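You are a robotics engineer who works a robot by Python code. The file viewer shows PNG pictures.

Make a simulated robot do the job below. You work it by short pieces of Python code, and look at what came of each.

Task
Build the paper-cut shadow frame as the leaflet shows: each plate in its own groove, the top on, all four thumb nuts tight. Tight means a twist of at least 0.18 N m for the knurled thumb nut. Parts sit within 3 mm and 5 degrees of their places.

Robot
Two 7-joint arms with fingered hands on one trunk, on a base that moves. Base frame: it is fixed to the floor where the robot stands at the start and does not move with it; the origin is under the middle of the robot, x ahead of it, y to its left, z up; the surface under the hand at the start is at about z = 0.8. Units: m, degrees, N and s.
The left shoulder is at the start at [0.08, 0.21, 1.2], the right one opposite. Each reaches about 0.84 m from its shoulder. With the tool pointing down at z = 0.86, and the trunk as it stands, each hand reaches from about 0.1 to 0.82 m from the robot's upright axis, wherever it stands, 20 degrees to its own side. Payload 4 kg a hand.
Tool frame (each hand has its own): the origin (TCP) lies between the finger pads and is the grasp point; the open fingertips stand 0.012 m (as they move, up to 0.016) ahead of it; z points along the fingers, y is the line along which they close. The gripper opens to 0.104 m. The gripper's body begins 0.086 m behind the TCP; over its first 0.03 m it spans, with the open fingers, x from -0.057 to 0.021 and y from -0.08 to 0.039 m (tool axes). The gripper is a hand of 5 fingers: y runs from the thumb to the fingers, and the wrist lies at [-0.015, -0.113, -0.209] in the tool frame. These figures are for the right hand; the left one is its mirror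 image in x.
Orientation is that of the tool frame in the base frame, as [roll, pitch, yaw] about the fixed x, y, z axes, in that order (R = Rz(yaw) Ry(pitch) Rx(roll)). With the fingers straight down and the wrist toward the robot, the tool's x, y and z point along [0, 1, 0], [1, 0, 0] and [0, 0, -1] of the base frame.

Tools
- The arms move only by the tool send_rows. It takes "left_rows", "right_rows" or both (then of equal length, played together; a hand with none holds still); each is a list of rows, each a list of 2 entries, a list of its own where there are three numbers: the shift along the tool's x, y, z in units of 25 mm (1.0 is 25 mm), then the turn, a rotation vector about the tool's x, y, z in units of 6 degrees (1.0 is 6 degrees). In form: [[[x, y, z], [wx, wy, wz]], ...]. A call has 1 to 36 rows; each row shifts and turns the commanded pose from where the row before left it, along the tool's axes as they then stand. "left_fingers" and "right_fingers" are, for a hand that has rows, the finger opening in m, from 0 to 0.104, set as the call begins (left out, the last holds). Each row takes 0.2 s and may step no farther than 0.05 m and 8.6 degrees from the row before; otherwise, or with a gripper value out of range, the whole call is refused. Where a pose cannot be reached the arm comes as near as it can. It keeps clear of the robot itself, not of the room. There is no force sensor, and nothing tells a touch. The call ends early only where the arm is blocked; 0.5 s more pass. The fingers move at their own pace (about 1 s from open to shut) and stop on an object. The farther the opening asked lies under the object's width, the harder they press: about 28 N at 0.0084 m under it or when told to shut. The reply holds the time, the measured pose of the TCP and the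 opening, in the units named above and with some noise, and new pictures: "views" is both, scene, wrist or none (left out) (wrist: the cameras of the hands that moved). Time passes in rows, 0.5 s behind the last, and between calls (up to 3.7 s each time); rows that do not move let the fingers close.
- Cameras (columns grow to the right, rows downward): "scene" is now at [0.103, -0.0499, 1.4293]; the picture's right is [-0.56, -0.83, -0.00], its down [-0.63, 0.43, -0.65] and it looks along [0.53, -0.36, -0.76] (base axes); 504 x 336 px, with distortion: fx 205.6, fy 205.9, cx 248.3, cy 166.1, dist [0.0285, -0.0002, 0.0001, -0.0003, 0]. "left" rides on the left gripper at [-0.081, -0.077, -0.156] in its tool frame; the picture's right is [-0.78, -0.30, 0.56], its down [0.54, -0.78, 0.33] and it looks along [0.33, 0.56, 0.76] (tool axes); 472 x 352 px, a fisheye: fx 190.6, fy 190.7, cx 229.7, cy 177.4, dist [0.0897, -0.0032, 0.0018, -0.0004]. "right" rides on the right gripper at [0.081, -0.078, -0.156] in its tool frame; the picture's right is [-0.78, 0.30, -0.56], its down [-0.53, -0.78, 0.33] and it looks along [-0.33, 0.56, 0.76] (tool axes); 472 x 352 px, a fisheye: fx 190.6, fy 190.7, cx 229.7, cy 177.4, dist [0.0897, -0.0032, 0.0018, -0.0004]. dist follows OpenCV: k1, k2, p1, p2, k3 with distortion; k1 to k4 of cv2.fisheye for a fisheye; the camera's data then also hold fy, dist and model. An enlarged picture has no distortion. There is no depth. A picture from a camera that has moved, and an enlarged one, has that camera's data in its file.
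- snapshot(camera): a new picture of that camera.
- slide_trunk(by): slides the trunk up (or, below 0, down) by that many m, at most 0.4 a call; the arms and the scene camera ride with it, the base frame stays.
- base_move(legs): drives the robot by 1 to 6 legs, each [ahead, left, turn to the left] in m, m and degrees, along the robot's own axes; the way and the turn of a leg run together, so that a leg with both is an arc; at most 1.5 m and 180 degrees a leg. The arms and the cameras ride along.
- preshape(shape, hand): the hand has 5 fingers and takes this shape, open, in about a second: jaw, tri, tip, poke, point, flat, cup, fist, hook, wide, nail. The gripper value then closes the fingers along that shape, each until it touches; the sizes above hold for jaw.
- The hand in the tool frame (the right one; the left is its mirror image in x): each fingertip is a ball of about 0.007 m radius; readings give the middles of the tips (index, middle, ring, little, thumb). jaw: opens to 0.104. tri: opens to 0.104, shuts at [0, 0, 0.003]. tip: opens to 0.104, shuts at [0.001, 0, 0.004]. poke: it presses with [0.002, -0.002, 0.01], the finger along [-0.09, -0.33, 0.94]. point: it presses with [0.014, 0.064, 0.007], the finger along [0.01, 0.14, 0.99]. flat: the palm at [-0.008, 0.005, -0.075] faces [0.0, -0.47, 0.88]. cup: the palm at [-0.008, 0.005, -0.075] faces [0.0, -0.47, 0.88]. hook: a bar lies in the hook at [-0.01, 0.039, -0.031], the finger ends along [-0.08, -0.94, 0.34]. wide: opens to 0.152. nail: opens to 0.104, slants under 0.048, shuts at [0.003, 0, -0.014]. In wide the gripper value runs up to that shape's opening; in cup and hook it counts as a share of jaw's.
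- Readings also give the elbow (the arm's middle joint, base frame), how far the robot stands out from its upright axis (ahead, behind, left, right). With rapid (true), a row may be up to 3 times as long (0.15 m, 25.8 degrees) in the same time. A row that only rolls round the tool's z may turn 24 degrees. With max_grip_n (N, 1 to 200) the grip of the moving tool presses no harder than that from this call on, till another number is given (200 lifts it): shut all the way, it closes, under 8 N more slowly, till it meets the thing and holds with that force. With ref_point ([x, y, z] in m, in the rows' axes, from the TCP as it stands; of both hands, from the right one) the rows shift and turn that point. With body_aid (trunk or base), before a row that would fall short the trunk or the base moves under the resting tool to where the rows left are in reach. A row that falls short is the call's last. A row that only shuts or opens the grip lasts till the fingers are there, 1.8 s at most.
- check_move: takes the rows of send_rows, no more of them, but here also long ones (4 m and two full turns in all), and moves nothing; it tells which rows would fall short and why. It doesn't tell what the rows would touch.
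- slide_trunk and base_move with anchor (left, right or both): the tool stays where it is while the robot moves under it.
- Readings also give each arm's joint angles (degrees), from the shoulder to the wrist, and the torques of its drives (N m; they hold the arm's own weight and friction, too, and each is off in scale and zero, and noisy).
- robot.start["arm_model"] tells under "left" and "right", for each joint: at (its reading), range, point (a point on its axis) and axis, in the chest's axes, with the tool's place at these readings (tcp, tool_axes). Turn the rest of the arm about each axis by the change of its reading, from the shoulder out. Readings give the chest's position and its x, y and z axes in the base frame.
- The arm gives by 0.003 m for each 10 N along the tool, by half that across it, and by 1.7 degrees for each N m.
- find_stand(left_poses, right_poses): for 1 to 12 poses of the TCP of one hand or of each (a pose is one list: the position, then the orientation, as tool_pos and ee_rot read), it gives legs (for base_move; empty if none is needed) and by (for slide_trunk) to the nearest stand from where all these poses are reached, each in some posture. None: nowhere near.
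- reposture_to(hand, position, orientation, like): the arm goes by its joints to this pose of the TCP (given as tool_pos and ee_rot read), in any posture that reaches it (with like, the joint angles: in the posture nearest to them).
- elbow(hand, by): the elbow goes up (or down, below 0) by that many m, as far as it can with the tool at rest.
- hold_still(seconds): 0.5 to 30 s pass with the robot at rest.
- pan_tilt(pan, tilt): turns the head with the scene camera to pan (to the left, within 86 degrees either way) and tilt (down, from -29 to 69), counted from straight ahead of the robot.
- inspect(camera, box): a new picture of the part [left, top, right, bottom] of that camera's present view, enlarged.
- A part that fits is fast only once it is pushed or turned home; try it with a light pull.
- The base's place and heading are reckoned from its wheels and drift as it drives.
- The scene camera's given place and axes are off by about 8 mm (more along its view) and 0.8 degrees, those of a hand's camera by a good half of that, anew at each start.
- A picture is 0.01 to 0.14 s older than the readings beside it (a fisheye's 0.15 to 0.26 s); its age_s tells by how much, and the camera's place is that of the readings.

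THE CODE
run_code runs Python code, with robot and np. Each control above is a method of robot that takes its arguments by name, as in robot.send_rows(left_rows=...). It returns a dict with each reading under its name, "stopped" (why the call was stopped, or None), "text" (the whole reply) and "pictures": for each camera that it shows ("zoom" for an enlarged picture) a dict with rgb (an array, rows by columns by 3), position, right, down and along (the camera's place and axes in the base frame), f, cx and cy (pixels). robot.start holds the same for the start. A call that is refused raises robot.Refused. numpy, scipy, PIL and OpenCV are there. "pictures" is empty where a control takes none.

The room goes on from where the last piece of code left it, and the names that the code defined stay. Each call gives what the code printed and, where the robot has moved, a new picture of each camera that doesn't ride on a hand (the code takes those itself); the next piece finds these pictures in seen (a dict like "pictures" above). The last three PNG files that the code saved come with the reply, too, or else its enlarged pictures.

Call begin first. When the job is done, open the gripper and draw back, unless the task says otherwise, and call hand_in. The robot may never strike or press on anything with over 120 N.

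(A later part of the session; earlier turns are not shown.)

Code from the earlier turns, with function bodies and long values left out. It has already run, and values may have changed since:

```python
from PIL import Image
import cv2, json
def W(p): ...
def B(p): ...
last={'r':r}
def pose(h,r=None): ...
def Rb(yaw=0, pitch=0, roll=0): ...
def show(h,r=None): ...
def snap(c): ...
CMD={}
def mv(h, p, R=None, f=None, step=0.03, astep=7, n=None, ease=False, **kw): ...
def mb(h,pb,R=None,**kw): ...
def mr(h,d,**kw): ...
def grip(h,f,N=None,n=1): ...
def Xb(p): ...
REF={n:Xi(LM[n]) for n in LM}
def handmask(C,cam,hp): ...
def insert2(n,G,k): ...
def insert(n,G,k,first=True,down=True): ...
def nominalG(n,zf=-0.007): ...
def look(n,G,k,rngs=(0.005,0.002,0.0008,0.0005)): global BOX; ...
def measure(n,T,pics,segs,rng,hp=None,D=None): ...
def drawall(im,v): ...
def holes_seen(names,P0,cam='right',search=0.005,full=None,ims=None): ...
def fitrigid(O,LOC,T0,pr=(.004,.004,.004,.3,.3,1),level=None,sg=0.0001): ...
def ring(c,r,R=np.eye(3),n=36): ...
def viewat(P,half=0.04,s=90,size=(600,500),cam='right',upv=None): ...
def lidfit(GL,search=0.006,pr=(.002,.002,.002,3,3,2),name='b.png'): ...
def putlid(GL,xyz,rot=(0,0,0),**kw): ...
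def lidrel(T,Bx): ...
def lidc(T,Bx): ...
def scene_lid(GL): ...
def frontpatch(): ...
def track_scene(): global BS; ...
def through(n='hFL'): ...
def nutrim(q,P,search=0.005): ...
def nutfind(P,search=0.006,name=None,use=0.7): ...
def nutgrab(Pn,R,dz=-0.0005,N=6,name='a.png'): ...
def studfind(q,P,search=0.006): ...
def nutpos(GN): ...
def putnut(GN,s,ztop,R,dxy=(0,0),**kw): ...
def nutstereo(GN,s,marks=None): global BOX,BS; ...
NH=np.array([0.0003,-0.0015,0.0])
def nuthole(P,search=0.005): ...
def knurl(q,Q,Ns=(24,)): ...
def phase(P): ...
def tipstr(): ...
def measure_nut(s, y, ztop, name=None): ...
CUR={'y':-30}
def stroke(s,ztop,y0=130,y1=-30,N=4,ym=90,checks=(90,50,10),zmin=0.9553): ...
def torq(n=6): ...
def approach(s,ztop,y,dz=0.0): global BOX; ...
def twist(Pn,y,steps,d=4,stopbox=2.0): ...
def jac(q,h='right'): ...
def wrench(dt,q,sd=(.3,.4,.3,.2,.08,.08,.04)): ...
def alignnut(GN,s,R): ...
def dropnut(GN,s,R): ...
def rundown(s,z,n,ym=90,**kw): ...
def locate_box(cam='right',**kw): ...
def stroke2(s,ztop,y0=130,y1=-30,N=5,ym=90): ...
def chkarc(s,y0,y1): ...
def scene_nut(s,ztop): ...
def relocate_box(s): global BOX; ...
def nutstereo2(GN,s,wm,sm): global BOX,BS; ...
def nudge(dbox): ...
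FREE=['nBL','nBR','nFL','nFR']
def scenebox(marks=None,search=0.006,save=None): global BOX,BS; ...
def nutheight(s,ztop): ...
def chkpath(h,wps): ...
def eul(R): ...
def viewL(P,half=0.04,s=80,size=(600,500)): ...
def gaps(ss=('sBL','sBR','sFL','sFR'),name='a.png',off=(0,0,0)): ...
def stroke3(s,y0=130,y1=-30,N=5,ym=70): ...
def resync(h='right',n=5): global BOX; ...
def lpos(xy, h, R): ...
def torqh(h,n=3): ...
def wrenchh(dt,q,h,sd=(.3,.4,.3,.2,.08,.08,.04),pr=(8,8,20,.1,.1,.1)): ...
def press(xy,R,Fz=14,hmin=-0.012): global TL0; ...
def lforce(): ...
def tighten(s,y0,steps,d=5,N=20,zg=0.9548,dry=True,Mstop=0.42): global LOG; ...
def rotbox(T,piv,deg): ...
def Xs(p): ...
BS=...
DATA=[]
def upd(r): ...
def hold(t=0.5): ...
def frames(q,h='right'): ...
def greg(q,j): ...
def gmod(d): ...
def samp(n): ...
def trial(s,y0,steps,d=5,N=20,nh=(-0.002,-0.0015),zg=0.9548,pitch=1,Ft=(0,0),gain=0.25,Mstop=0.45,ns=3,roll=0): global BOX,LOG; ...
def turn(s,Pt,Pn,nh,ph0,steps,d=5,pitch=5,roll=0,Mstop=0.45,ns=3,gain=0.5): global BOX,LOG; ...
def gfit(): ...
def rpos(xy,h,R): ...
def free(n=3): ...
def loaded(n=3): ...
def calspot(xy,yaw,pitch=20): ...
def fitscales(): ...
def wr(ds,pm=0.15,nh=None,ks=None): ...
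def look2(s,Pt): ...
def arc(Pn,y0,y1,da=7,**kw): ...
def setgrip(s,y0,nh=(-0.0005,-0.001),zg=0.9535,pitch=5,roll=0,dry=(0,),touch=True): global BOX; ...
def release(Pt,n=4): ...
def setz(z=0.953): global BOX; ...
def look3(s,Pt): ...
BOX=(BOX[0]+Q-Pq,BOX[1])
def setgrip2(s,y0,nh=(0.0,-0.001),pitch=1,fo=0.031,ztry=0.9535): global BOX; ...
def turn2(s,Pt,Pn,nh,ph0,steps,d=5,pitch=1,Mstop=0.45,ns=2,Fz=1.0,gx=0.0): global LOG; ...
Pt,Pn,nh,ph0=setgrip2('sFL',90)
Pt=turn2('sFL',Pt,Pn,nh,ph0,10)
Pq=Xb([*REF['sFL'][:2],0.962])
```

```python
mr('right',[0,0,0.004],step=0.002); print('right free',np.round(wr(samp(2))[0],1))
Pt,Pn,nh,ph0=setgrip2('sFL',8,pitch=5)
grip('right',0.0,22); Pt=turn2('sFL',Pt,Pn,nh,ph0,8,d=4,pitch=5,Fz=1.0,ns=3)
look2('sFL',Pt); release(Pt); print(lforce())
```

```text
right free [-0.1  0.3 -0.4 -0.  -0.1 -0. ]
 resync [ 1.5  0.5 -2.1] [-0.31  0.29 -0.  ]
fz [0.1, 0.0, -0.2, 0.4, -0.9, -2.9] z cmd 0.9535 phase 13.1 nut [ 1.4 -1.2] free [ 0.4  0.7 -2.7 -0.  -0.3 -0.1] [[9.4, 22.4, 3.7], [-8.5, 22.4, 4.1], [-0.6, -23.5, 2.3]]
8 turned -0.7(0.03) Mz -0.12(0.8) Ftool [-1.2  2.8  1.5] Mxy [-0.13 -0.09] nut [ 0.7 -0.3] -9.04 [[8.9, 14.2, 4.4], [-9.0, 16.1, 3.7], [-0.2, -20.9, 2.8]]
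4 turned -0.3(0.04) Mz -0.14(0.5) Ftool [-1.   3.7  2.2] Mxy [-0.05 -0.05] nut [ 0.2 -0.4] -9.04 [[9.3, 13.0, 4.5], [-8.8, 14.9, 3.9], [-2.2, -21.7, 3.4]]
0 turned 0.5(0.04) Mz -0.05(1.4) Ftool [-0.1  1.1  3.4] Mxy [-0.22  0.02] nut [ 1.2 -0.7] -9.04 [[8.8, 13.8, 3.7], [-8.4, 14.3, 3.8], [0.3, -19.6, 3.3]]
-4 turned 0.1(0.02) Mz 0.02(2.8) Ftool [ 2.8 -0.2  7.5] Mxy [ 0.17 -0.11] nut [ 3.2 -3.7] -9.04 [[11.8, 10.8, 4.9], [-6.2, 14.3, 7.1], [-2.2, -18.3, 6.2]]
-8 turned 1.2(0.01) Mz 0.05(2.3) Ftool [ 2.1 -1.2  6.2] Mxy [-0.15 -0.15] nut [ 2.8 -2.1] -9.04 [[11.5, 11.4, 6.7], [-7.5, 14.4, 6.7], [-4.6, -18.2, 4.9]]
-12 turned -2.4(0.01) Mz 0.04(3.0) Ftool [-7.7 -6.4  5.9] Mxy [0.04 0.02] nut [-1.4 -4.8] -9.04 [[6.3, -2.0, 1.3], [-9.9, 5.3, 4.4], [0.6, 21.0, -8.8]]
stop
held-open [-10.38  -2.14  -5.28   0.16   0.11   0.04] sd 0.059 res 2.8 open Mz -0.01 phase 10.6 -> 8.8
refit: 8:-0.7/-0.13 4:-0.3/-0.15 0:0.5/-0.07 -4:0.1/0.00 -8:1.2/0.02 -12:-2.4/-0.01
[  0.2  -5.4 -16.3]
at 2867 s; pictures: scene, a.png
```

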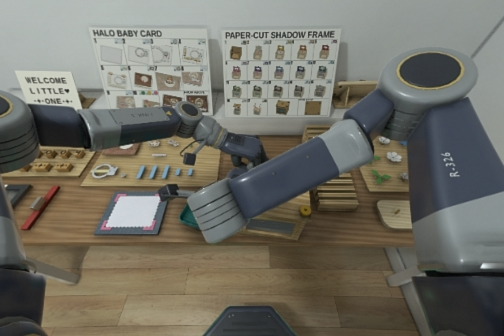

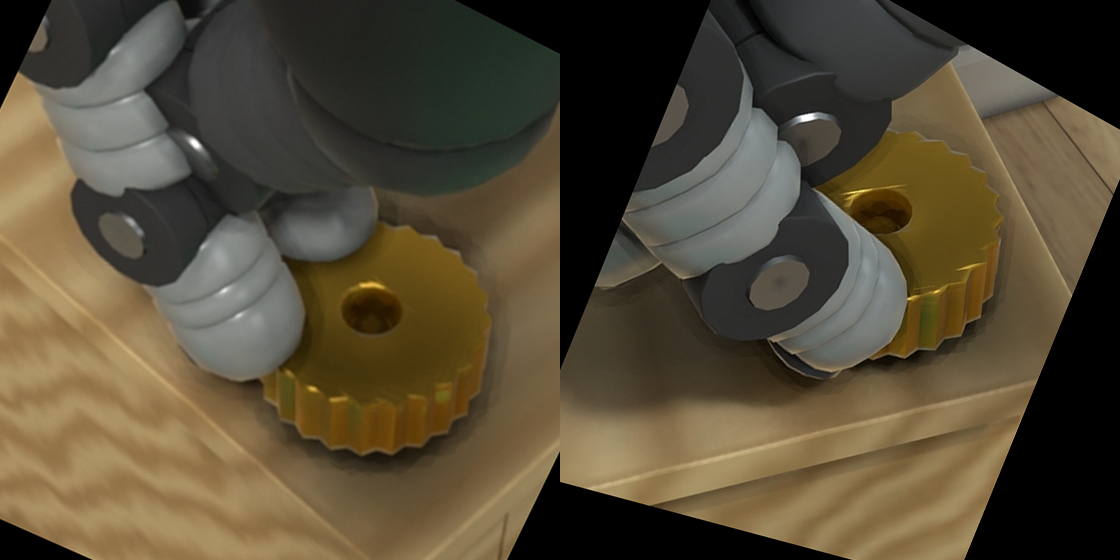

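```python
mr('right',[0,0,0.015],step=0.005); mr('right',[-0.015,0,0.01],step=0.006); arc(Xb([-0.078,0.082,0.99]),CUR['y'],70); mv('right',Xb([-0.095,0.0,1.0]),Rb(75,1),step=0.015); mv('right',Xb([-0.06,-0.13,1.02]),Rb(75,1),step=0.02); CUR['y']=75
mr('left',[0,0,0.02],step=0.004); mr('left',[0,0,0.035],step=0.01); resync('left',3); print(scenebox())
RS=Rb(-72,58); pS=[0.555,-0.085,0.927]
chkpath('left',[([0.55,-0.05,1.01],Rb(-75,40)),([0.55,-0.04,0.97],RS),(pS,RS)])
mb('left',[0.55,-0.05,1.01],Rb(-75,40),step=0.02); mb('left',[0.55,-0.04,0.97],RS,step=0.02); mb('left',pS,RS,step=0.012); hold(); show('left'); print(B(np.array(snap('left')['position'])))
BOX0=BOX; BOX=BS; gaps(); BOX=BOX0
```

```text
resync [-1.  -0.8 -0.6] [ 0.17  0.25 -0.3 ]
(array([ 535.5, -254. ,  952.5]), np.float64(-7.92), 4)
6 every row is in reach
left fingertips at the last pose, as now bent (base frame): [[0.474, -0.303, 0.926], [0.489, -0.259, 0.948], [0.506, -0.253, 0.95], [0.519, -0.248, 0.951], [0.474, -0.263, 0.946]]
left t=2887 bench [ 0.5582 -0.0837  0.929 ] roll,pitch,yaw [ -0.6  57.8 -71.9] w 0.0 q [70.4, 62.8, -114.2, 84.5, -0.9, 53.5, 55.3] elb [0.26  0.287 1.059] stop None
[0.4274 0.0572 0.9457]
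at 2887 s; pictures: scene, a.png
```

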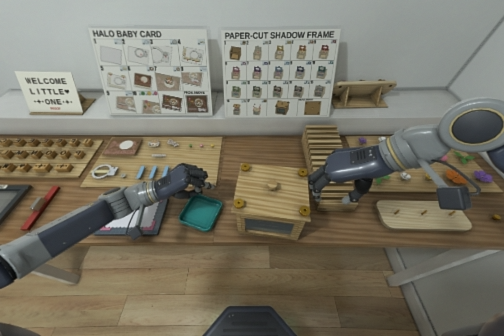

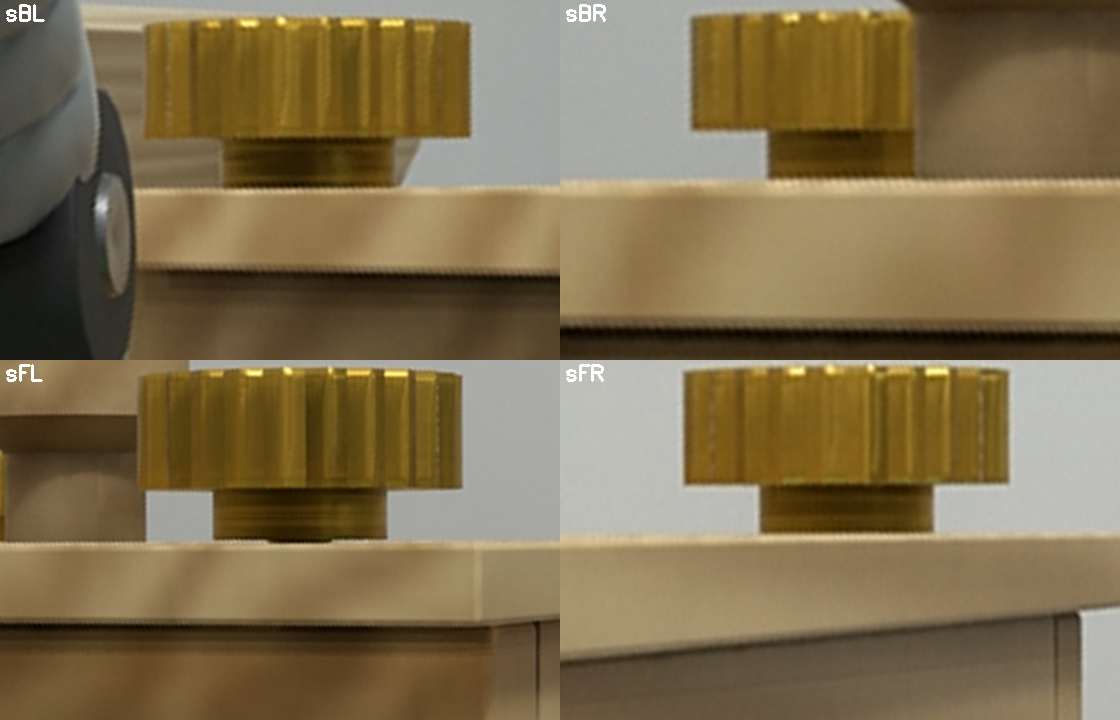

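```python
from scipy.ndimage import gaussian_filter1d
def gapm(s,side=1,show_=None):
    P=Xs([*REF[s][:2],0.946]); im,v=viewL(P,0.022,50,(560,360)); f=im.astype(float)
    gold=(f[...,0]-f[...,2])/(f[...,0]+f[...,2]+1)
    band=gold[40:100].mean(0); xs=np.where(band>0.5)[0]; x1=xs.max() if side>0 else xs.min()
    cols=slice(x1-55,x1-12) if side>0 else slice(x1+12,x1+55)
    pb=gaussian_filter1d(f[:,cols,2].mean(1),1.0); g=np.gradient(pb)
    def sub(i,sg): w=np.clip(sg*g[i-4:i+5],0,None)**2; return (w*np.arange(i-4,i+5)).sum()/w.sum()
    i1=100+np.argmax(g[100:170]); y1=sub(i1,1)
    pr=gaussian_filter1d((f[:,cols,0]-f[:,cols,2]).mean(1),1.0); g=np.gradient(pr); i2=i1+30+np.argmax(g[i1+30:i1+75]); y2=sub(i2,1)
    if show_ is not None:
        im=im.copy(); [cv2.line(im,(cols.start,int(round(y))),(cols.stop,int(round(y))),(255,0,0),1) for y in (y1,y2)]; show_.append(im)
    return round((y2-y1)*0.044/560*1000,3)
sh=[]; print([(s,gapm(s,sd,sh)) for s,sd in (('sFL',1),('sBL',1),('sFR',1),('sBR',-1))],[gapm('sFL'),gapm('sFL'),gapm('sFR'),gapm('sFR')])
Image.fromarray(np.vstack([np.hstack(sh[:2]),np.hstack(sh[2:])])).save('a.png')
```

```text
[('sFL', np.float64(4.023)), ('sBL', np.float64(3.889)), ('sFR', np.float64(3.86)), ('sBR', np.float64(3.913))] [np.float64(4.024), np.float64(4.023), np.float64(3.86), np.float64(3.865)]
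at 2887 s; pictures: a.png
```

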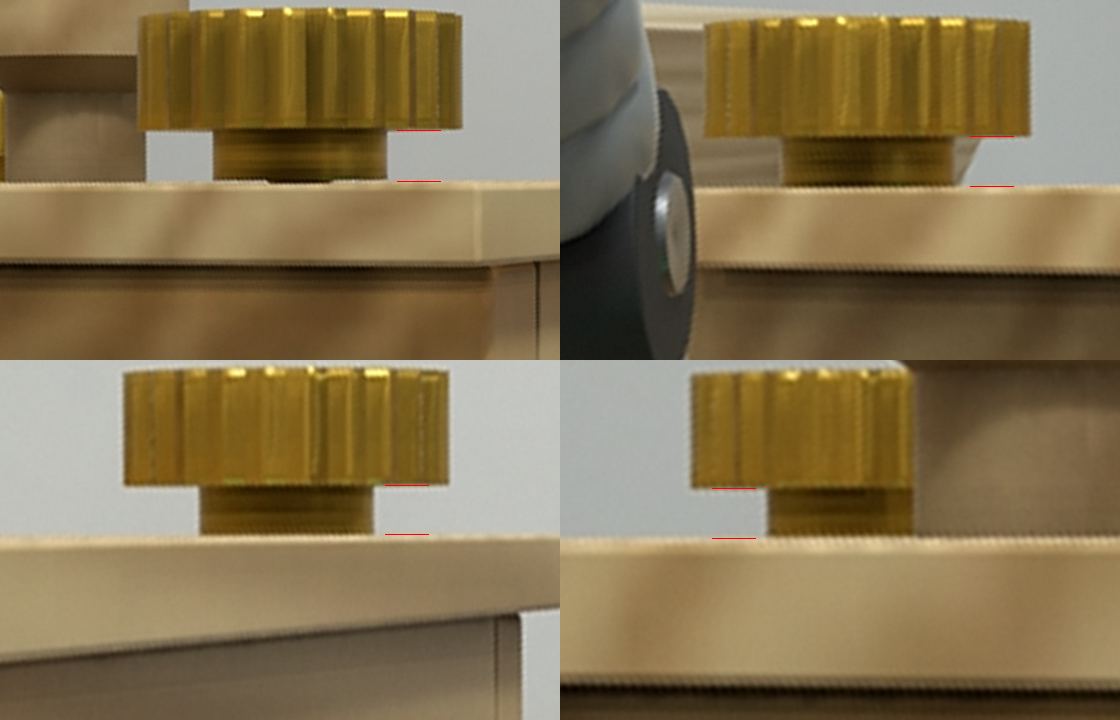

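```python
def gapsweep(dzs=(0.002,-0.001,-0.001,-0.001,-0.001,-0.001,-0.002),ss=(('sFL',1),('sBL',1),('sFR',1),('sBR',-1))):
    z=0
    for dz in dzs:
        mr('left',[0,0,dz],step=0.002); z+=dz; hold(); hold()
        out=[]
        for s,sd in ss:
            try: out.append('%s %.3f'%(s,gapm(s,sd)))
            except Exception as e: out.append(s+' ?')
        print('%.0f'%(z*1000),' '.join(out))
    return z
zs=gapsweep()
```

```text
2 sFL 3.560 sBL 3.830 sFR 3.854 sBR 3.800
1 sFL 4.144 sBL 3.936 sFR 3.854 sBR 3.741
0 sFL 4.057 sBL 3.895 sFR 3.768 sBR 3.220
-1 sFL 3.895 sBL 3.761 sFR 3.606 sBR 2.347
-2 sFL 3.807 sBL 3.739 sFR 3.485 sBR 2.126
-3 sFL 3.652 sBL 3.633 sFR 3.355 sBR 2.717
-5 sFL 3.286 sBL 3.440 sFR 2.924 sBR 3.877
at 2898 s; pictures: scene, 8188_zoom.png, 8190_zoom.png, 8192_zoom.png
```

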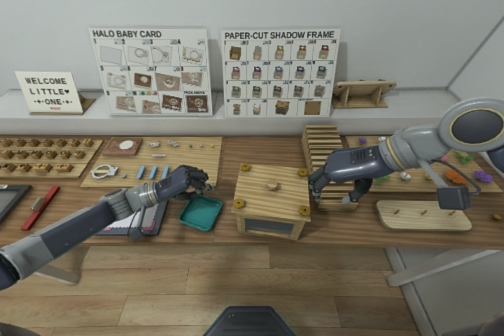

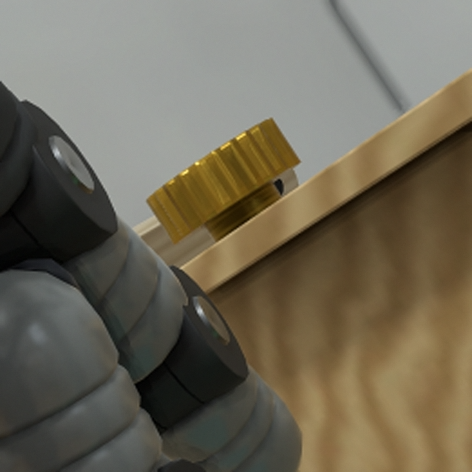

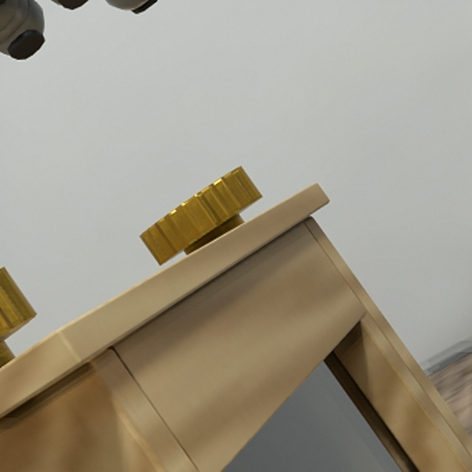

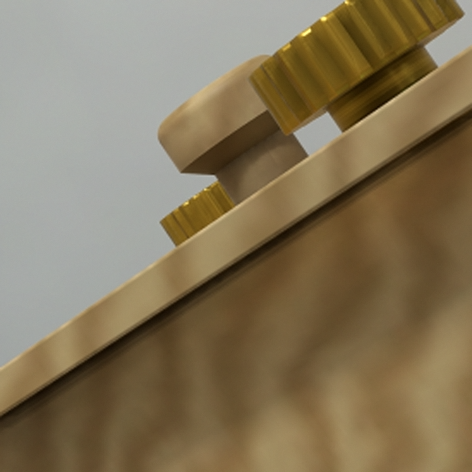

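```python
mr('left',[0,0,0.0045],step=0.002); hold(); hold(); print('start',gapm('sFL'),gapm('sBL'))
resync(); BOX=(BS[0].copy(),BS[1].copy()); Bx,sim,O=locate_box(names=FREE,force=('nFR',))
if len(O)>=3: BOX=Bx
P=approach('sFL',0.955,80,dz=0.003); print(relocate_box('sFL'),B(Xb([0,0,.9524])))
def light(s,y0,y1,N=5,zg=0.9555,pitch=1):
    global BOX
    Pt=Xb([*REF[s][:2],0.955]); arc(Pt+[0,0,0.005],CUR['y'],y0,f=0.042); CUR['y']=y0; hold(); hold()
    ph,amp,Q,q=phase(Pt); off=Q-Pt; assert np.linalg.norm(off)<0.005,off; BOX=(BOX[0]+off,BOX[1]); Pn=Q+[0,0,zg-0.955]
    mv('right',Pn-Rb(y0,pitch)@NH,Rb(y0,pitch),step=0.003); grip('right',0.0,N); hold(); p0=phase(Q)[0]
    arc(Pn,y0,y1,da=5,pitch=pitch); CUR['y']=y1; ds=samp(2); p1=phase(Q)[0]; ts=tipstr(); w=wr(ds)[0]
    grip('right',0.042,n=3); mr('right',[0,0,0.016],step=0.006); hold(); hold(); p2=phase(Q)[0]
    print('%s %d->%d phase %.1f %.1f %.1f %.1f (lag mod 15: %.1f)'%(s,y0,y1,ph,p0,p1,p2,(p1-p0-(y1-y0)+7.5)%15-7.5),'w',np.round(w,2),ts,scenebox()[:2])
g0=gapm('sFL')
for k in range(2):
    light('sFL',100,50); print('gap',gapm('sFL'),gapm('sBL'))
sh=[]; gapm('sFL',1,sh); Image.fromarray(sh[0]).save('a.png')
```

```text
start 3.878 3.754
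 resync [0.3 0.7 5.8] [-0.23  0.19  0.  ]
 box right at [ 535.1 -254.6  955. ] [ 0.09  0.03 -7.92] nFL:0.01 nFR:0.01
 approach: marks 1 nut off [2.6 0.7 0. ] rim 13.09
['nFL'] [ 0.538  -0.2527  0.953 ]
sFL 100->50 phase 9.0 9.1 11.1 11.3 (lag mod 15: 7.0) w [-2.38  4.82 -9.66  0.17 -0.08 -0.11] [[8.3, 12.9, 4.4], [-8.9, 13.0, 4.1], [-4.0, -18.9, 3.3]] (array([ 535.7, -254. ,  952.6]), np.float64(-7.91))
gap 3.783 3.784
sFL 100->50 phase 11.0 10.6 7.4 7.8 (lag mod 15: 1.8) w [-2.93  4.46 -9.61  0.17 -0.06 -0.09] [[9.1, 12.7, 4.2], [-8.9, 9.7, 4.2], [-2.2, -21.1, 3.4]] (array([ 535.6, -254. ,  952.6]), np.float64(-7.91))
gap 3.673 3.787
at 2937 s; pictures: scene, b.png, a.png
```

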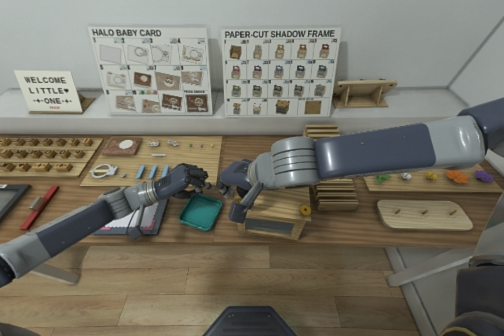

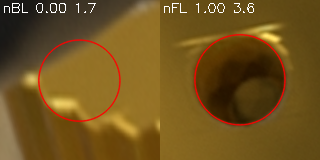

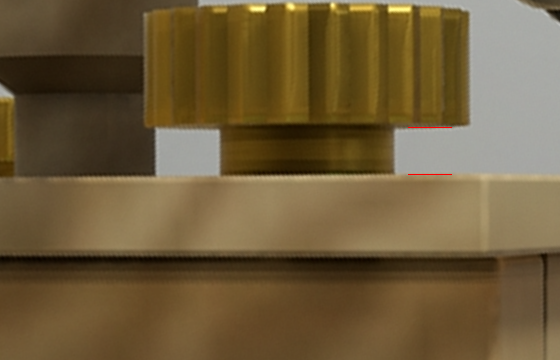

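```python
ds=samp(3); print('free',np.round(wr(ds)[0],2),wr(ds)[2]); resync(); print(B(Xb([0,0,.9524])),CMD['right'][0][2]); show('right')
Pt=Xb([*REF['sFL'][:2],0.955]); arc(Pt+[0,0,0.012],CUR['y'],75); CUR['y']=75; R=Rb(75,1); grip('right',0.033,n=3)
ims=[]
for z in (0.962,0.959,0.957):
    mv('right',Xb([*REF['sFL'][:2],z])-R@NH,R,step=0.002); ds=samp(2); [d.update(bad=True) for d in ds]; print(z,np.round(wr(ds)[0],1),np.round(pose('right')[0][2],4),tipstr())
    ims.append(viewL(Xs([*REF['sFL'][:2],0.95]),0.036,76,(720,400))[0])
grip('right',0.0,5); ds=samp(2); print(np.round(wr(ds)[0],1),tipstr()); ims.append(viewL(Xs([*REF['sFL'][:2],0.95]),0.036,76,(720,400))[0])
Image.fromarray(np.vstack([np.hstack(ims[:2]),np.hstack(ims[2:])])).save('a.png')
```

```text
free [ 0.18  0.08 -0.15 -0.02  0.02  0.02] 1.5001874888448443
 resync [-2.4  0.6 -2.9] [-0.36  0.05 -0.  ]
[ 0.5365 -0.2521  0.9502] 0.9693000000000002
right t=2941 bench [ 0.4898 -0.1617  0.9693] roll,pitch,yaw [-0.3  0.8 50. ] w 0.0435 q [28.5, 101.7, -99.4, 117.6, 66.3, -48.9, 51.5] elb [ 0.428 -0.556  1.249] stop None
0.962 [-0.1  0.1  0.1 -0.  -0.  -0. ] 0.9576 [[9.1, 23.0, 4.6], [-9.5, 23.3, 3.9], [-0.4, -24.0, 3.4]]
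0.959 [ 0.   0.2 -0.9  0.  -0.1 -0.1] 0.9547 [[9.1, 23.0, 4.6], [-9.5, 23.3, 3.9], [-0.5, -24.8, 2.8]]
0.957 [ 0.3  0.7 -3.2 -0.  -0.  -0. ] 0.9546 [[9.1, 23.0, 4.6], [-9.5, 23.3, 3.9], [-0.8, -23.7, 3.0]]
[ 1.1  1.9 -5.2  0.  -0.   0. ] [[8.5, 13.1, 4.6], [-9.6, 12.2, 3.2], [0.2, -20.4, 2.7]]
at 2950 s; pictures: scene, a.png
```

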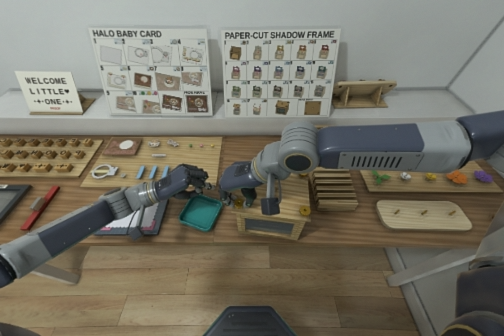

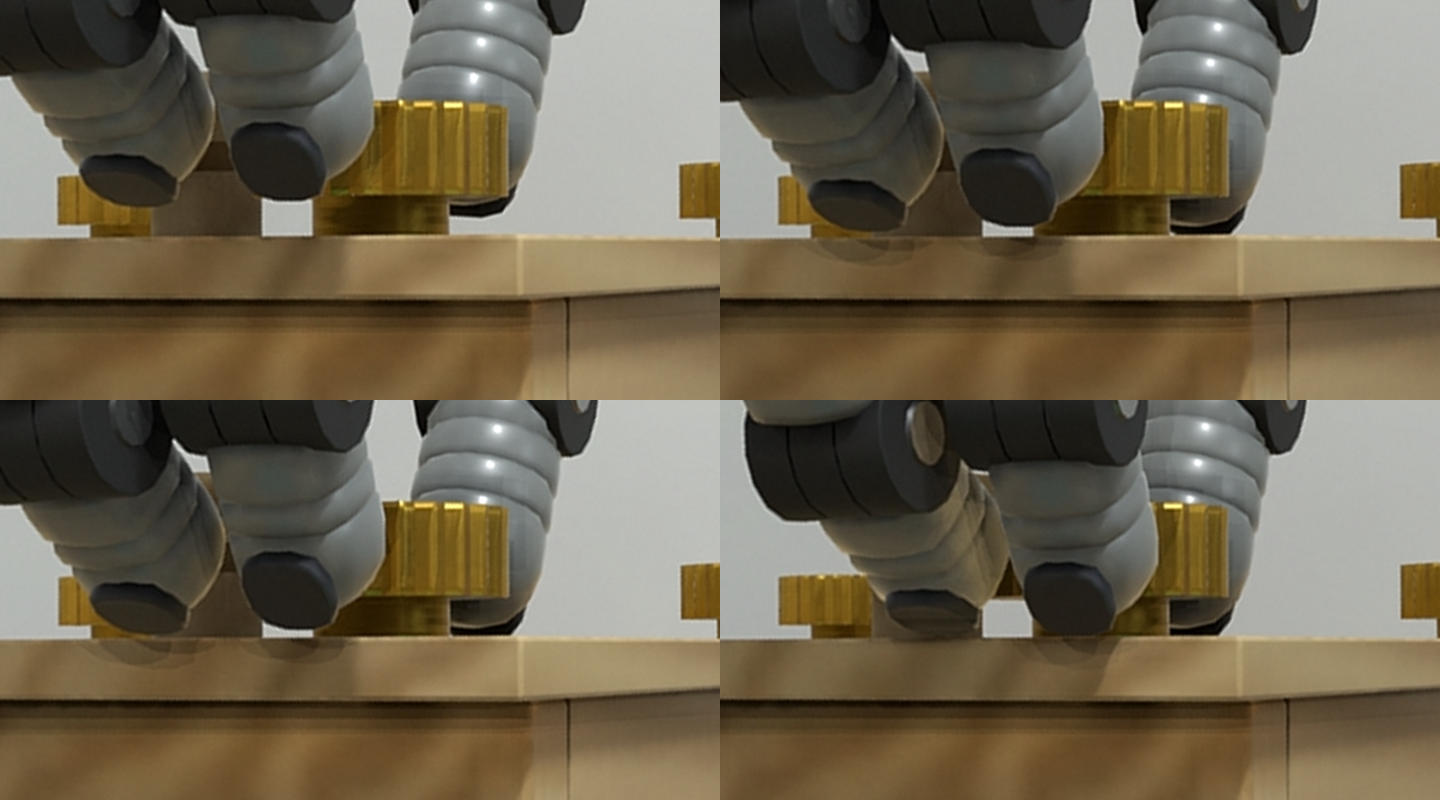

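```python
def turn3(s,Pt,steps,d=5,pitch=1,Mstop=0.45,ns=2,Fz=2.0,side=False,cont=1):
    # turns about the nut from the pose as it stands; keeps the nails lightly down
    global LOG
    LOG=[]; y=CUR['y']; b0=scenebox(); R=Rb(y,pitch); php,amp,Q,q=phase(Pt); tot=0; nh=R.T@(Q-CMD['right'][0]); nh[2]=0; Pn=CMD['right'][0]+R@nh; ims=[]
    for i in range(steps+1):
        if i: y-=d; R=Rb(y,pitch); mv('right',Pn-R@nh,R,astep=2.5); CUR['y']=y
        ds=samp(ns); ph,amp,Q,q=phase(Pt); ih=R.T@(Q-CMD['right'][0]); w,sd,res=wr(ds,nh=ih*[1,1,0]+[0,0,0.004])
        exp=-d*0.6 if i else 0; dph=(ph-php-exp+7.5)%15-7.5+exp; tot+=dph; php=ph; b=scenebox()
        F=R.T@W(w[:3]); M=R.T@W(w[3:]); LOG.append((y,tot,w,ds)); tp=np.array(last['r']['right_fingertips'])
        print('%d turned %.1f(%.2f) Mz %.2f(%.1f) Ftool'%(y,tot,amp,-w[5],res),np.round(F,1),'Mxy',np.round(M[:2],2),'nut',np.round(ih[:2]*1000,1),'w%.1f'%(ds[-1]['w']*1000),b[1],tipstr())
        if side: ims.append(viewL(Xs([*REF[s][:2],0.95]),0.03,66,(480,300))[0])
        if np.linalg.norm(Q-Pt)<0.003: Pt=Q
        dz=0.12*(F[2]-Fz); dz=dz if (dz<0 or F[2]>9) else 0
        Pn=Pn-R@np.clip(np.array([0,0.1*F[1],dz]),-0.5,0.5)/1000
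        if abs(b[1]-b0[1])>0.7 or np.linalg.norm((b[0]-b0[0])[:2])>2 or -w[5]>Mstop or np.hypot(*F[:2])>7 or tp[1][1]<0.008 or tp[0][1]<0.008 or tp[4][1]>-0.014: print('stop'); break
    if side:
        while len(ims)%3: ims.append(ims[0]*0)
        Image.fromarray(np.vstack([np.hstack(ims[i:i+3]) for i in range(0,len(ims),3)])).save('a.png')
    return Pt
mr('right',[0,0,0.0008],step=0.002); grip('right',0.0,10); Pt=Xb([*REF['sFL'][:2],0.955]); Pt[2]=0.9555
Pt=turn3('sFL',Pt,8,side=True)
```

```text
75 turned 0.1(0.06) Mz 0.03(1.2) Ftool [-0.8  2.1  4.9] Mxy [-0.01 -0.02] nut [ 1.2 -3.5] w13.8 -7.87 [[8.4, 12.4, 3.8], [-9.3, 10.2, 3.3], [0.2, -20.4, 2.7]]
70 turned -0.3(0.06) Mz 0.00(3.2) Ftool [-1.2  1.6  5.5] Mxy [0.11 0.07] nut [ 1.3 -3.4] w13.7 -7.96 [[8.6, 11.8, 3.5], [-9.3, 10.2, 3.3], [-1.2, -20.1, 3.1]]
65 turned -5.7(0.06) Mz 0.07(0.9) Ftool [1.7 1.  6.1] Mxy [-0.12 -0.01] nut [ 1.3 -3.3] w14.6 -7.95 [[8.6, 11.8, 3.5], [-9.3, 10.2, 3.3], [-1.2, -20.1, 3.1]]
60 turned -13.2(0.06) Mz 0.13(2.9) Ftool [0.8 0.2 5. ] Mxy [-0.25 -0.02] nut [ 1.9 -3.3] w14.7 -7.95 [[8.6, 11.8, 3.5], [-9.3, 10.2, 3.3], [0.4, -20.1, 2.6]]
55 turned -18.4(0.06) Mz 0.09(1.9) Ftool [0.9 1.4 3.6] Mxy [ 0.03 -0.1 ] nut [ 1.9 -3.4] w15.4 -7.88 [[8.6, 11.8, 3.5], [-9.3, 10.2, 3.3], [0.1, -20.2, 2.1]]
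50 turned -20.8(0.06) Mz 0.06(0.4) Ftool [-0.7  0.3  3.1] Mxy [-0.07  0.01] nut [ 1.7 -3. ] w15.4 -7.93 [[8.6, 11.8, 3.5], [-9.3, 10.2, 3.3], [0.1, -20.2, 2.1]]
45 turned -24.2(0.06) Mz 0.10(1.2) Ftool [0.3 0.3 5.8] Mxy [-0.11 -0.02] nut [ 1.5 -2.9] w15.5 -7.93 [[8.6, 11.8, 3.5], [-9.3, 10.2, 3.3], [-0.8, -19.8, 2.9]]
40 turned -33.6(0.05) Mz 0.06(2.0) Ftool [-0.2  1.9  4.7] Mxy [-0.12 -0.11] nut [ 2.4 -2.8] w14.3 -7.93 [[9.1, 12.4, 3.9], [-9.3, 10.2, 3.3], [1.0, -21.0, 3.2]]
35 turned -33.9(0.06) Mz 0.05(0.9) Ftool [-0.4  1.1  3.7] Mxy [-0.12 -0.03] nut [ 1.9 -2.7] w14.0 -7.93 [[9.1, 12.4, 3.9], [-9.3, 10.2, 3.3], [-1.1, -20.8, 3.4]]
at 2967 s; pictures: scene, a.png
```

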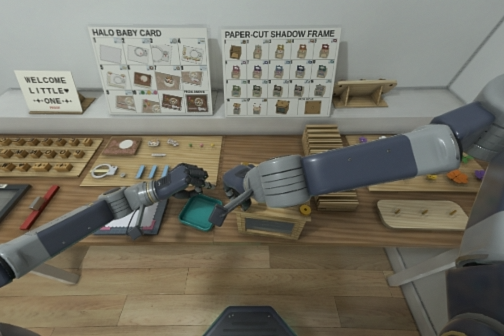

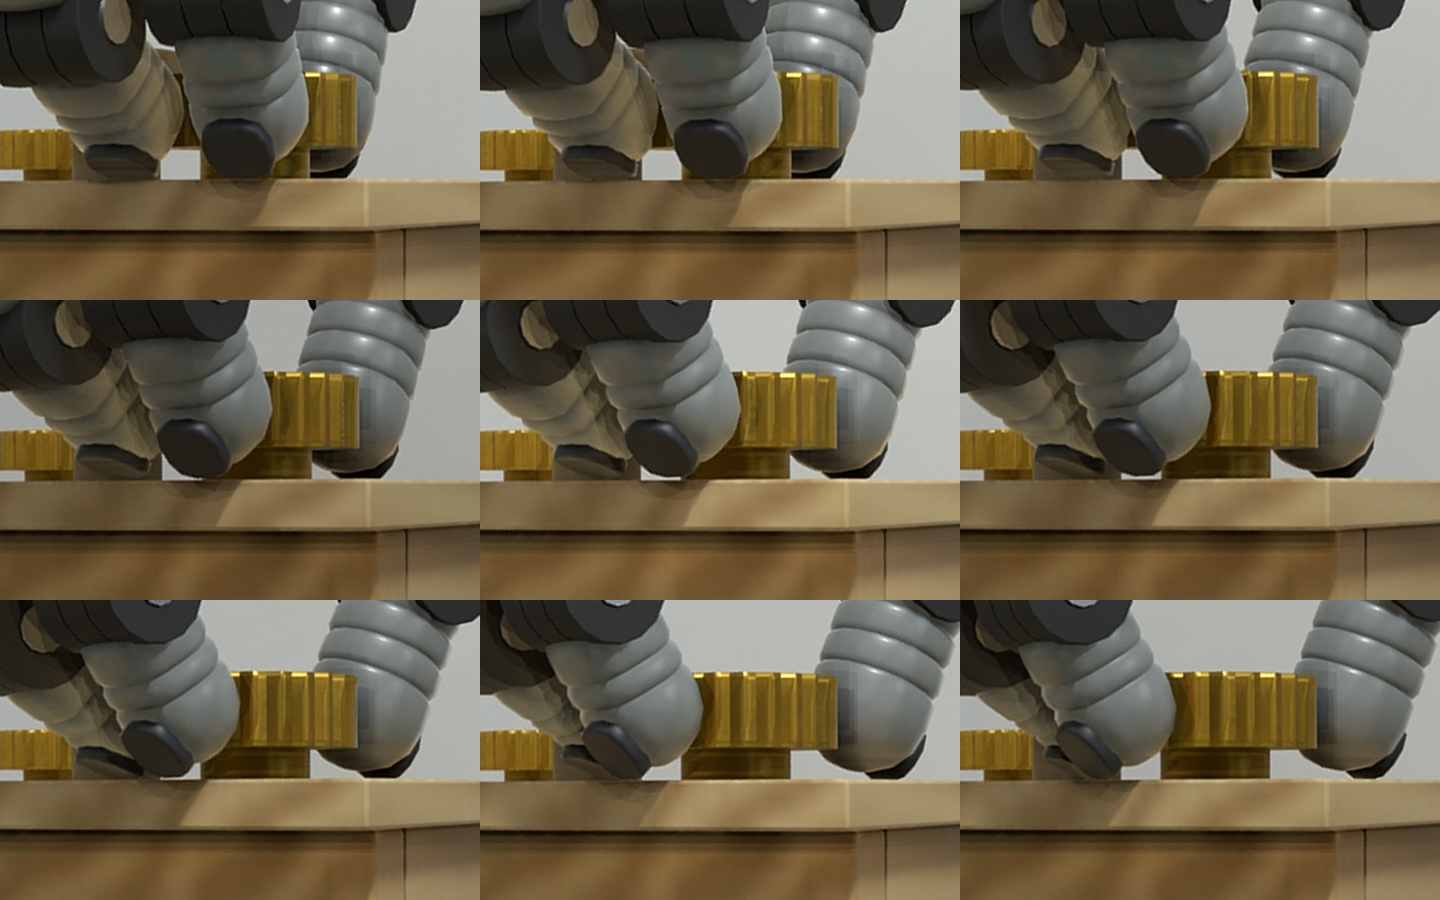

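```python
def rel2(Pt,s,n=3,gap=True):
    ds=samp(n); p1=phase(Pt)[0]; grip('right',0.036,n=3); hold(); DATA[-1]['bad']=True; p2=phase(Pt)[0]; grip('right',0.042,n=1); mr('right',[0,0,0.016],step=0.005); op=samp(3); gfit(); w,sd,res=wr(ds); w2=wr(op)[0]
    print('held-open',np.round(w-w2,2),'res %.1f'%res,'phase %.1f -> %.1f'%(p1,p2),('gaps FL %.3f BL %.3f'%(gapm('sFL'),gapm('sBL')) if gap else ''),scenebox())
def setgrip3(s,y0,nh=(0.0,-0.001),pitch=1,fo=0.033,up=0.0003):
    global BOX
    nh=np.array([*nh,0]); Pt=Xb([*REF[s][:2],0.955])
    arc(Pt+[0,0,0.010],CUR['y'],y0,f=0.042); CUR['y']=y0; resync(n=4); setz(); Pt=Xb([*REF[s][:2],0.955]); R=Rb(y0,pitch)
    for i in range(2):
        ph0,amp,Q,q=phase(Pt); off=Q-Pt; assert np.linalg.norm(off)<0.007,off
        BOX=(BOX[0]+off,BOX[1]); Pt=Pt+off; mv('right',Pt+[0,0,0.005]-R@nh,R,step=0.002); samp(2)
    gfit(); grip('right',fo,n=3); fz=[]
    for z in np.arange(0.957,0.949,-0.001):
        Pn=Pt+[0,0,z-0.955]; mv('right',Pn-R@nh,R,step=0.002); ds=samp(1); ds[0]['bad']=True; f=wr(ds)[0][2]; fz.append(float(round(f,1)))
        if f<-1.8: break
    # the nails stand on the lid now: the nut's top is level with the TCP
    zt=Pn[2]-0.0003*f; Pt=Pt.copy(); Pt[2]=zt; ph0,amp,Q,q=phase(Pt); Pn=Q+[0,0,up]
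    mv('right',Pn+[0,0,0.001]-R@nh,R,step=0.002); mv('right',Pn-R@nh,R,step=0.002); ds=samp(1); ds[0]['bad']=True; ph0,amp,Q,q=phase(Pt)
    print('fz',fz,'z top %.4f'%zt,'phase %.1f'%ph0,'nut',np.round((R.T@(Q-CMD['right'][0]))[:2]*1000,1),'free',np.round(wr(ds)[0],1),tipstr())
    return Q
rel2(Pt,'sFL')
Pt=setgrip3('sFL',85); grip('right',0.0,12); Pt=turn3('sFL',Pt,9,side=False); rel2(Pt,'sFL')
```

```text
held-open [ 1.4   0.5  -3.73  0.01 -0.04 -0.04] res 0.3 phase 3.7 -> 3.9 gaps FL 3.614 BL 3.783 (array([ 535.6, -254. ,  952.6]), np.float64(-7.93), 1)
 resync [ 0.5  1.4 -0.5] [-0.03  0.36 -0.3 ]
fz [-0.4, -0.1, -2.4] z top 0.9563 phase 4.4 nut [-1.3 -0.5] free [-0.2 -0.3 -0.3 -0.  -0.1 -0. ] [[9.1, 24.2, 4.1], [-9.3, 22.7, 4.2], [0.2, -24.2, 3.5]]
85 turned -0.9(0.06) Mz 0.05(1.5) Ftool [0.1 1.8 1.5] Mxy [-0.2  -0.06] nut [-1.1  0.6] w16.5 -7.91 [[9.6, 14.2, 4.4], [-9.8, 17.2, 3.6], [0.5, -17.6, 3.1]]
80 turned -4.1(0.04) Mz 0.08(0.7) Ftool [ 0.2 -0.3 -2.1] Mxy [-0.01 -0.08] nut [-1.  1.] w16.9 -8.58 [[9.6, 14.2, 4.4], [-10.1, 16.3, 3.5], [-1.0, -16.0, 2.7]]
75 turned -9.8(0.04) Mz 0.08(1.6) Ftool [0.3 1.7 1.9] Mxy [ 0.02 -0.06] nut [-0.9  1.1] w15.9 -8.8 [[8.8, 12.9, 3.3], [-10.0, 14.7, 4.9], [-1.5, -13.8, 1.5]]
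stop
held-open [-0.15  0.38 -0.41 -0.01  0.01 -0.03] res 0.5 phase 9.6 -> 10.3 gaps FL 3.607 BL 3.819 (array([ 534.9, -253. ,  952.5]), np.float64(-9.03), 3)
at 3002 s; pictures: scene, 8549_zoom.png, 8550_zoom.png, 8551_zoom.png
```

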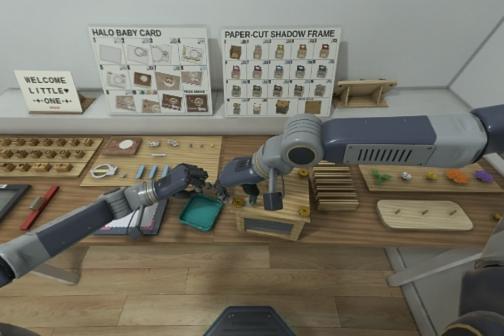

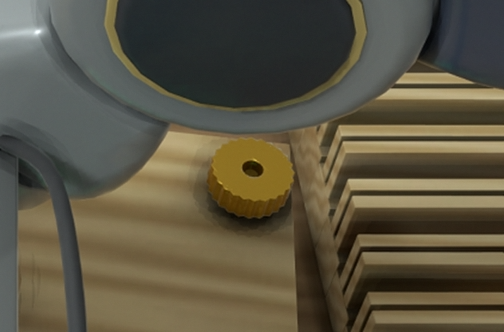

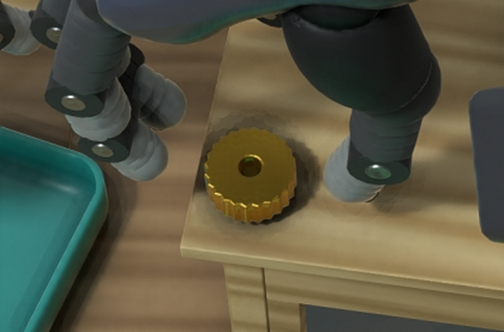

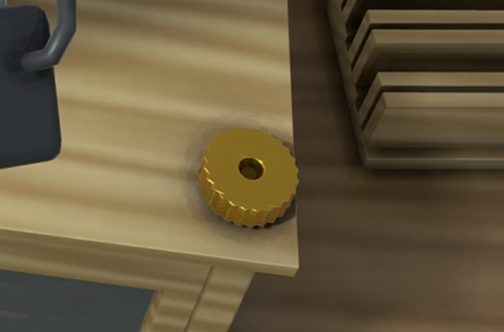

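```python
Pt=setgrip3('sFL',80,nh=(0.001,-0.003),up=-0.0022); grip('right',0.0,12); Pt=turn3('sFL',Pt,8,side=True,Fz=6); rel2(Pt,'sFL')
```

```text
resync [ 0.2 -0.9 -1.8] [-0.3   0.44 -0.4 ]
fz [0.4, 0.1, -0.4, -1.8, -4.0] z top 0.9548 phase 10.9 nut [ 1.5 -3.7] free [-0.4 -1.7 -4.6  0.1 -0.1 -0. ] [[8.7, 23.8, 4.8], [-9.0, 24.7, 3.9], [0.0, -23.4, 3.3]]
80 turned -0.7(0.03) Mz -0.04(2.3) Ftool [-1.   1.3  5.1] Mxy [-0.2   0.05] nut [ 1.1 -2.1] w11.8 -9.04 [[7.7, 10.8, 4.5], [-10.1, 13.0, 4.0], [-0.1, -15.7, 2.6]]
75 turned -2.0(0.03) Mz 0.07(1.2) Ftool [-1.4  3.   5.2] Mxy [ 0.02 -0.04] nut [ 0.6 -2.2] w12.6 -9.04 [[7.7, 10.8, 4.5], [-10.0, 12.4, 3.5], [-2.2, -15.0, 3.1]]
70 turned -4.6(0.02) Mz 0.13(1.1) Ftool [-0.7  2.4  5.8] Mxy [-0.01 -0.02] nut [ 0.8 -2.1] w11.7 -8.98 [[8.8, 11.0, 4.3], [-9.1, 12.0, 4.6], [-1.1, -14.7, 2.8]]
65 turned -11.0(0.02) Mz 0.11(0.5) Ftool [0.4 1.5 5. ] Mxy [-0.05  0.01] nut [ 1.1 -2. ] w11.7 -9.02 [[8.8, 11.0, 4.3], [-9.1, 12.0, 4.6], [-1.1, -14.7, 2.8]]
60 turned -15.9(0.02) Mz 0.15(2.1) Ftool [0.5 1.3 5.3] Mxy [-0.05 -0.05] nut [ 1.2 -2.2] w11.1 -9.0 [[8.8, 11.0, 4.3], [-9.1, 12.0, 4.6], [-1.1, -14.7, 2.8]]
55 turned -21.8(0.02) Mz 0.16(1.1) Ftool [-1.5  1.   4.2] Mxy [ 0.   -0.03] nut [ 1.7 -2.1] w10.9 -9.02 [[8.9, 11.8, 4.0], [-9.1, 12.0, 4.6], [0.6, -15.1, 2.9]]
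50 turned -28.6(0.00) Mz 0.07(1.9) Ftool [1.  3.1 9.4] Mxy [-0.28 -0.03] nut [ 2.6 -0.3] w9.4 -9.31 [[9.1, 10.6, 4.6], [-8.9, 11.5, 3.7], [-0.5, -13.4, 2.5]]
stop
held-open [ 2.09  3.71 -5.95 -0.18 -0.03 -0.09] res 0.7 phase 12.6 -> 0.8 gaps FL 3.575 BL 3.785 (array([ 534.2, -253.3,  952.6]), np.float64(-9.31), 1)
at 3037 s; pictures: scene, a.png
```

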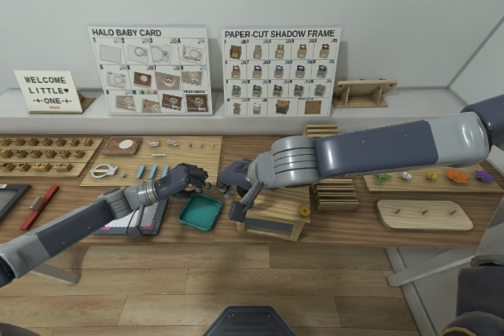

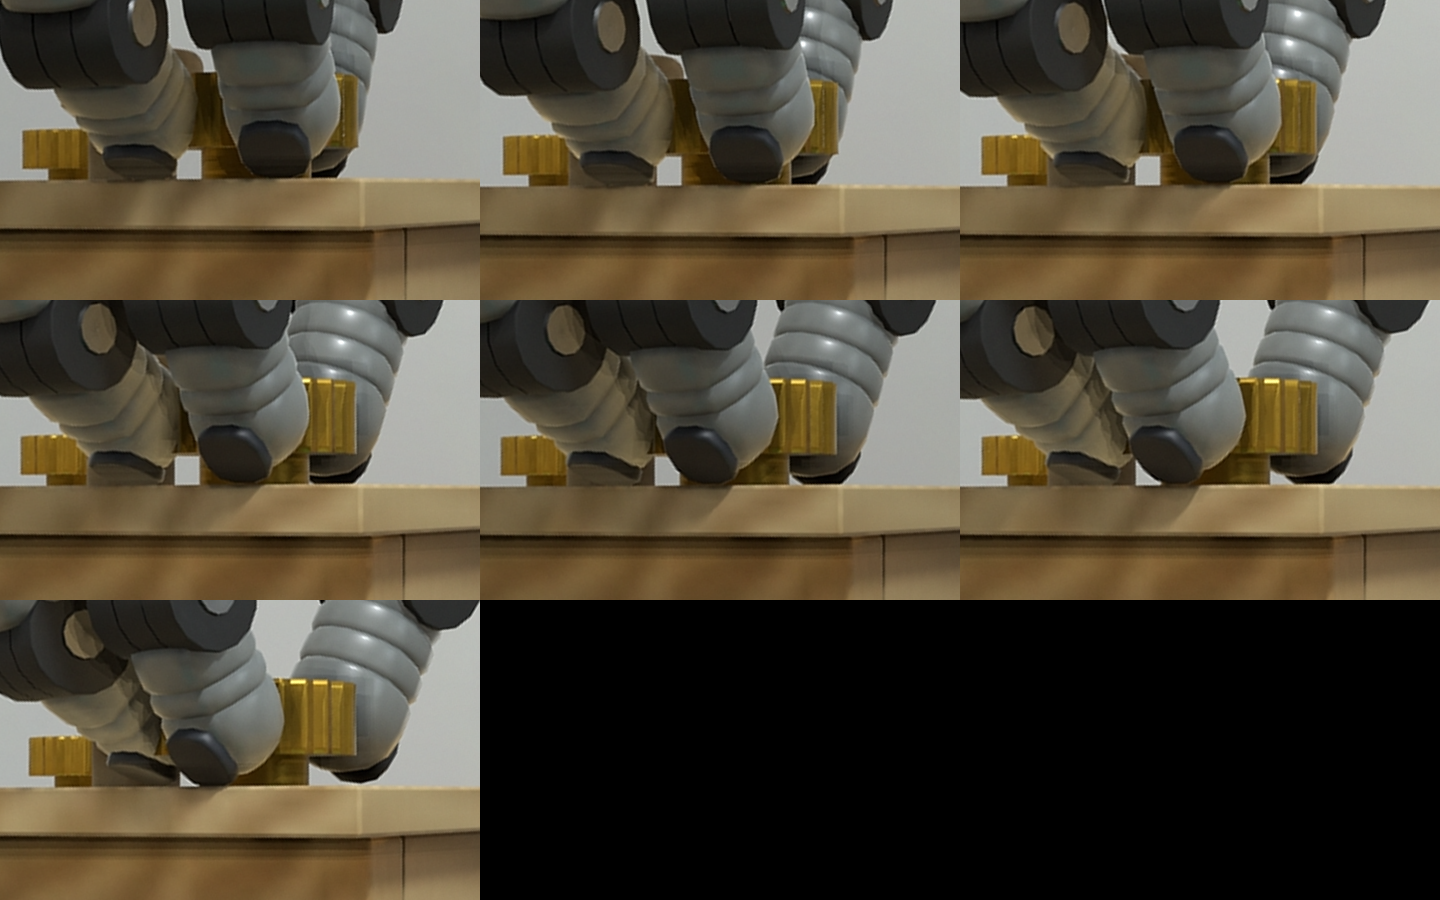

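```python
mr('right',[0,0,0.03],step=0.01); mv('right',Xb([-0.07,-0.07,1.01]),Rb(80,1),step=0.02); CUR['y']=80; print(scenebox())
RP=Rb(-100,22); xy=(0.041,0.033); resync('left',3)
mb('left',[0.54,-0.05,1.01],Rb(-75,40),step=0.02); mv('left',lpos(xy,0.045,RP),RP,step=0.02); mv('left',lpos(xy,0.01,RP),RP,step=0.008); resync('left',3)
hP=press(xy,RP,Fz=18,hmin=-0.014)
mv('right',Xb([-0.095,0.0,1.0]),Rb(75,1),step=0.015); mv('right',Xb([-0.085,0.082,0.99]),Rb(75,1),step=0.012); mv('right',Xb([-0.065,0.082,0.975]),Rb(75,1),step=0.005); CUR['y']=75; resync(); print(lforce(),scenebox())
print(relocate_box('sFL'),B(Xb([0,0,.9524])))
```

```text
(array([ 534.3, -253.5,  952.3]), np.float64(-9.49), 3)
 resync [ 2.   1.6 -0.7] [ 0.13  0.29 -0.43]
 resync [-0.7 -1.   2.2] [ 0.44  0.19 -0.  ]
 h 1 F [-0.1  0.7 -0.1] z read -0.0 tip [-1.7  0.5  2.3]
 h -1 F [-1.2  0.1 -4.8] z read 1.7 tip [-1.7  0.5  2.3]
 h -3 F [ 0.9 -0.5 -9.5] z read 1.4 tip [-2.2  0.3  2.6]
!! off [-0.5 -0.3  6.3] 0.5 None
 h -5 F [ -0.4  -2.5 -14. ] z read 6.4 tip [-1.  -0.1  2.8]
!! off [-0.4 -0.4  8.3] 0.6 None
 h -7 F [  1.7  -2.7 -16.7] z read 8.3 tip [-2.   2.2  2.9]
!! off [-0.4  0.3 10.2] 0.7 None
 h -9 F [ -1.2  -0.9 -21.7] z read 10.4 tip [-1.6 -0.5  3. ]
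 resync [-0.1  0.6  3.3] [-0.23  0.19 -0.3 ]
[ -0.5   5.3 -21.5] (array([ 534.6, -253.6,  952.5]), np.float64(-9.49), 3)
['nBL', 'nFL'] [ 0.5258 -0.2585  0.968 ]
at 3071 s; pictures: scene, b.png
```

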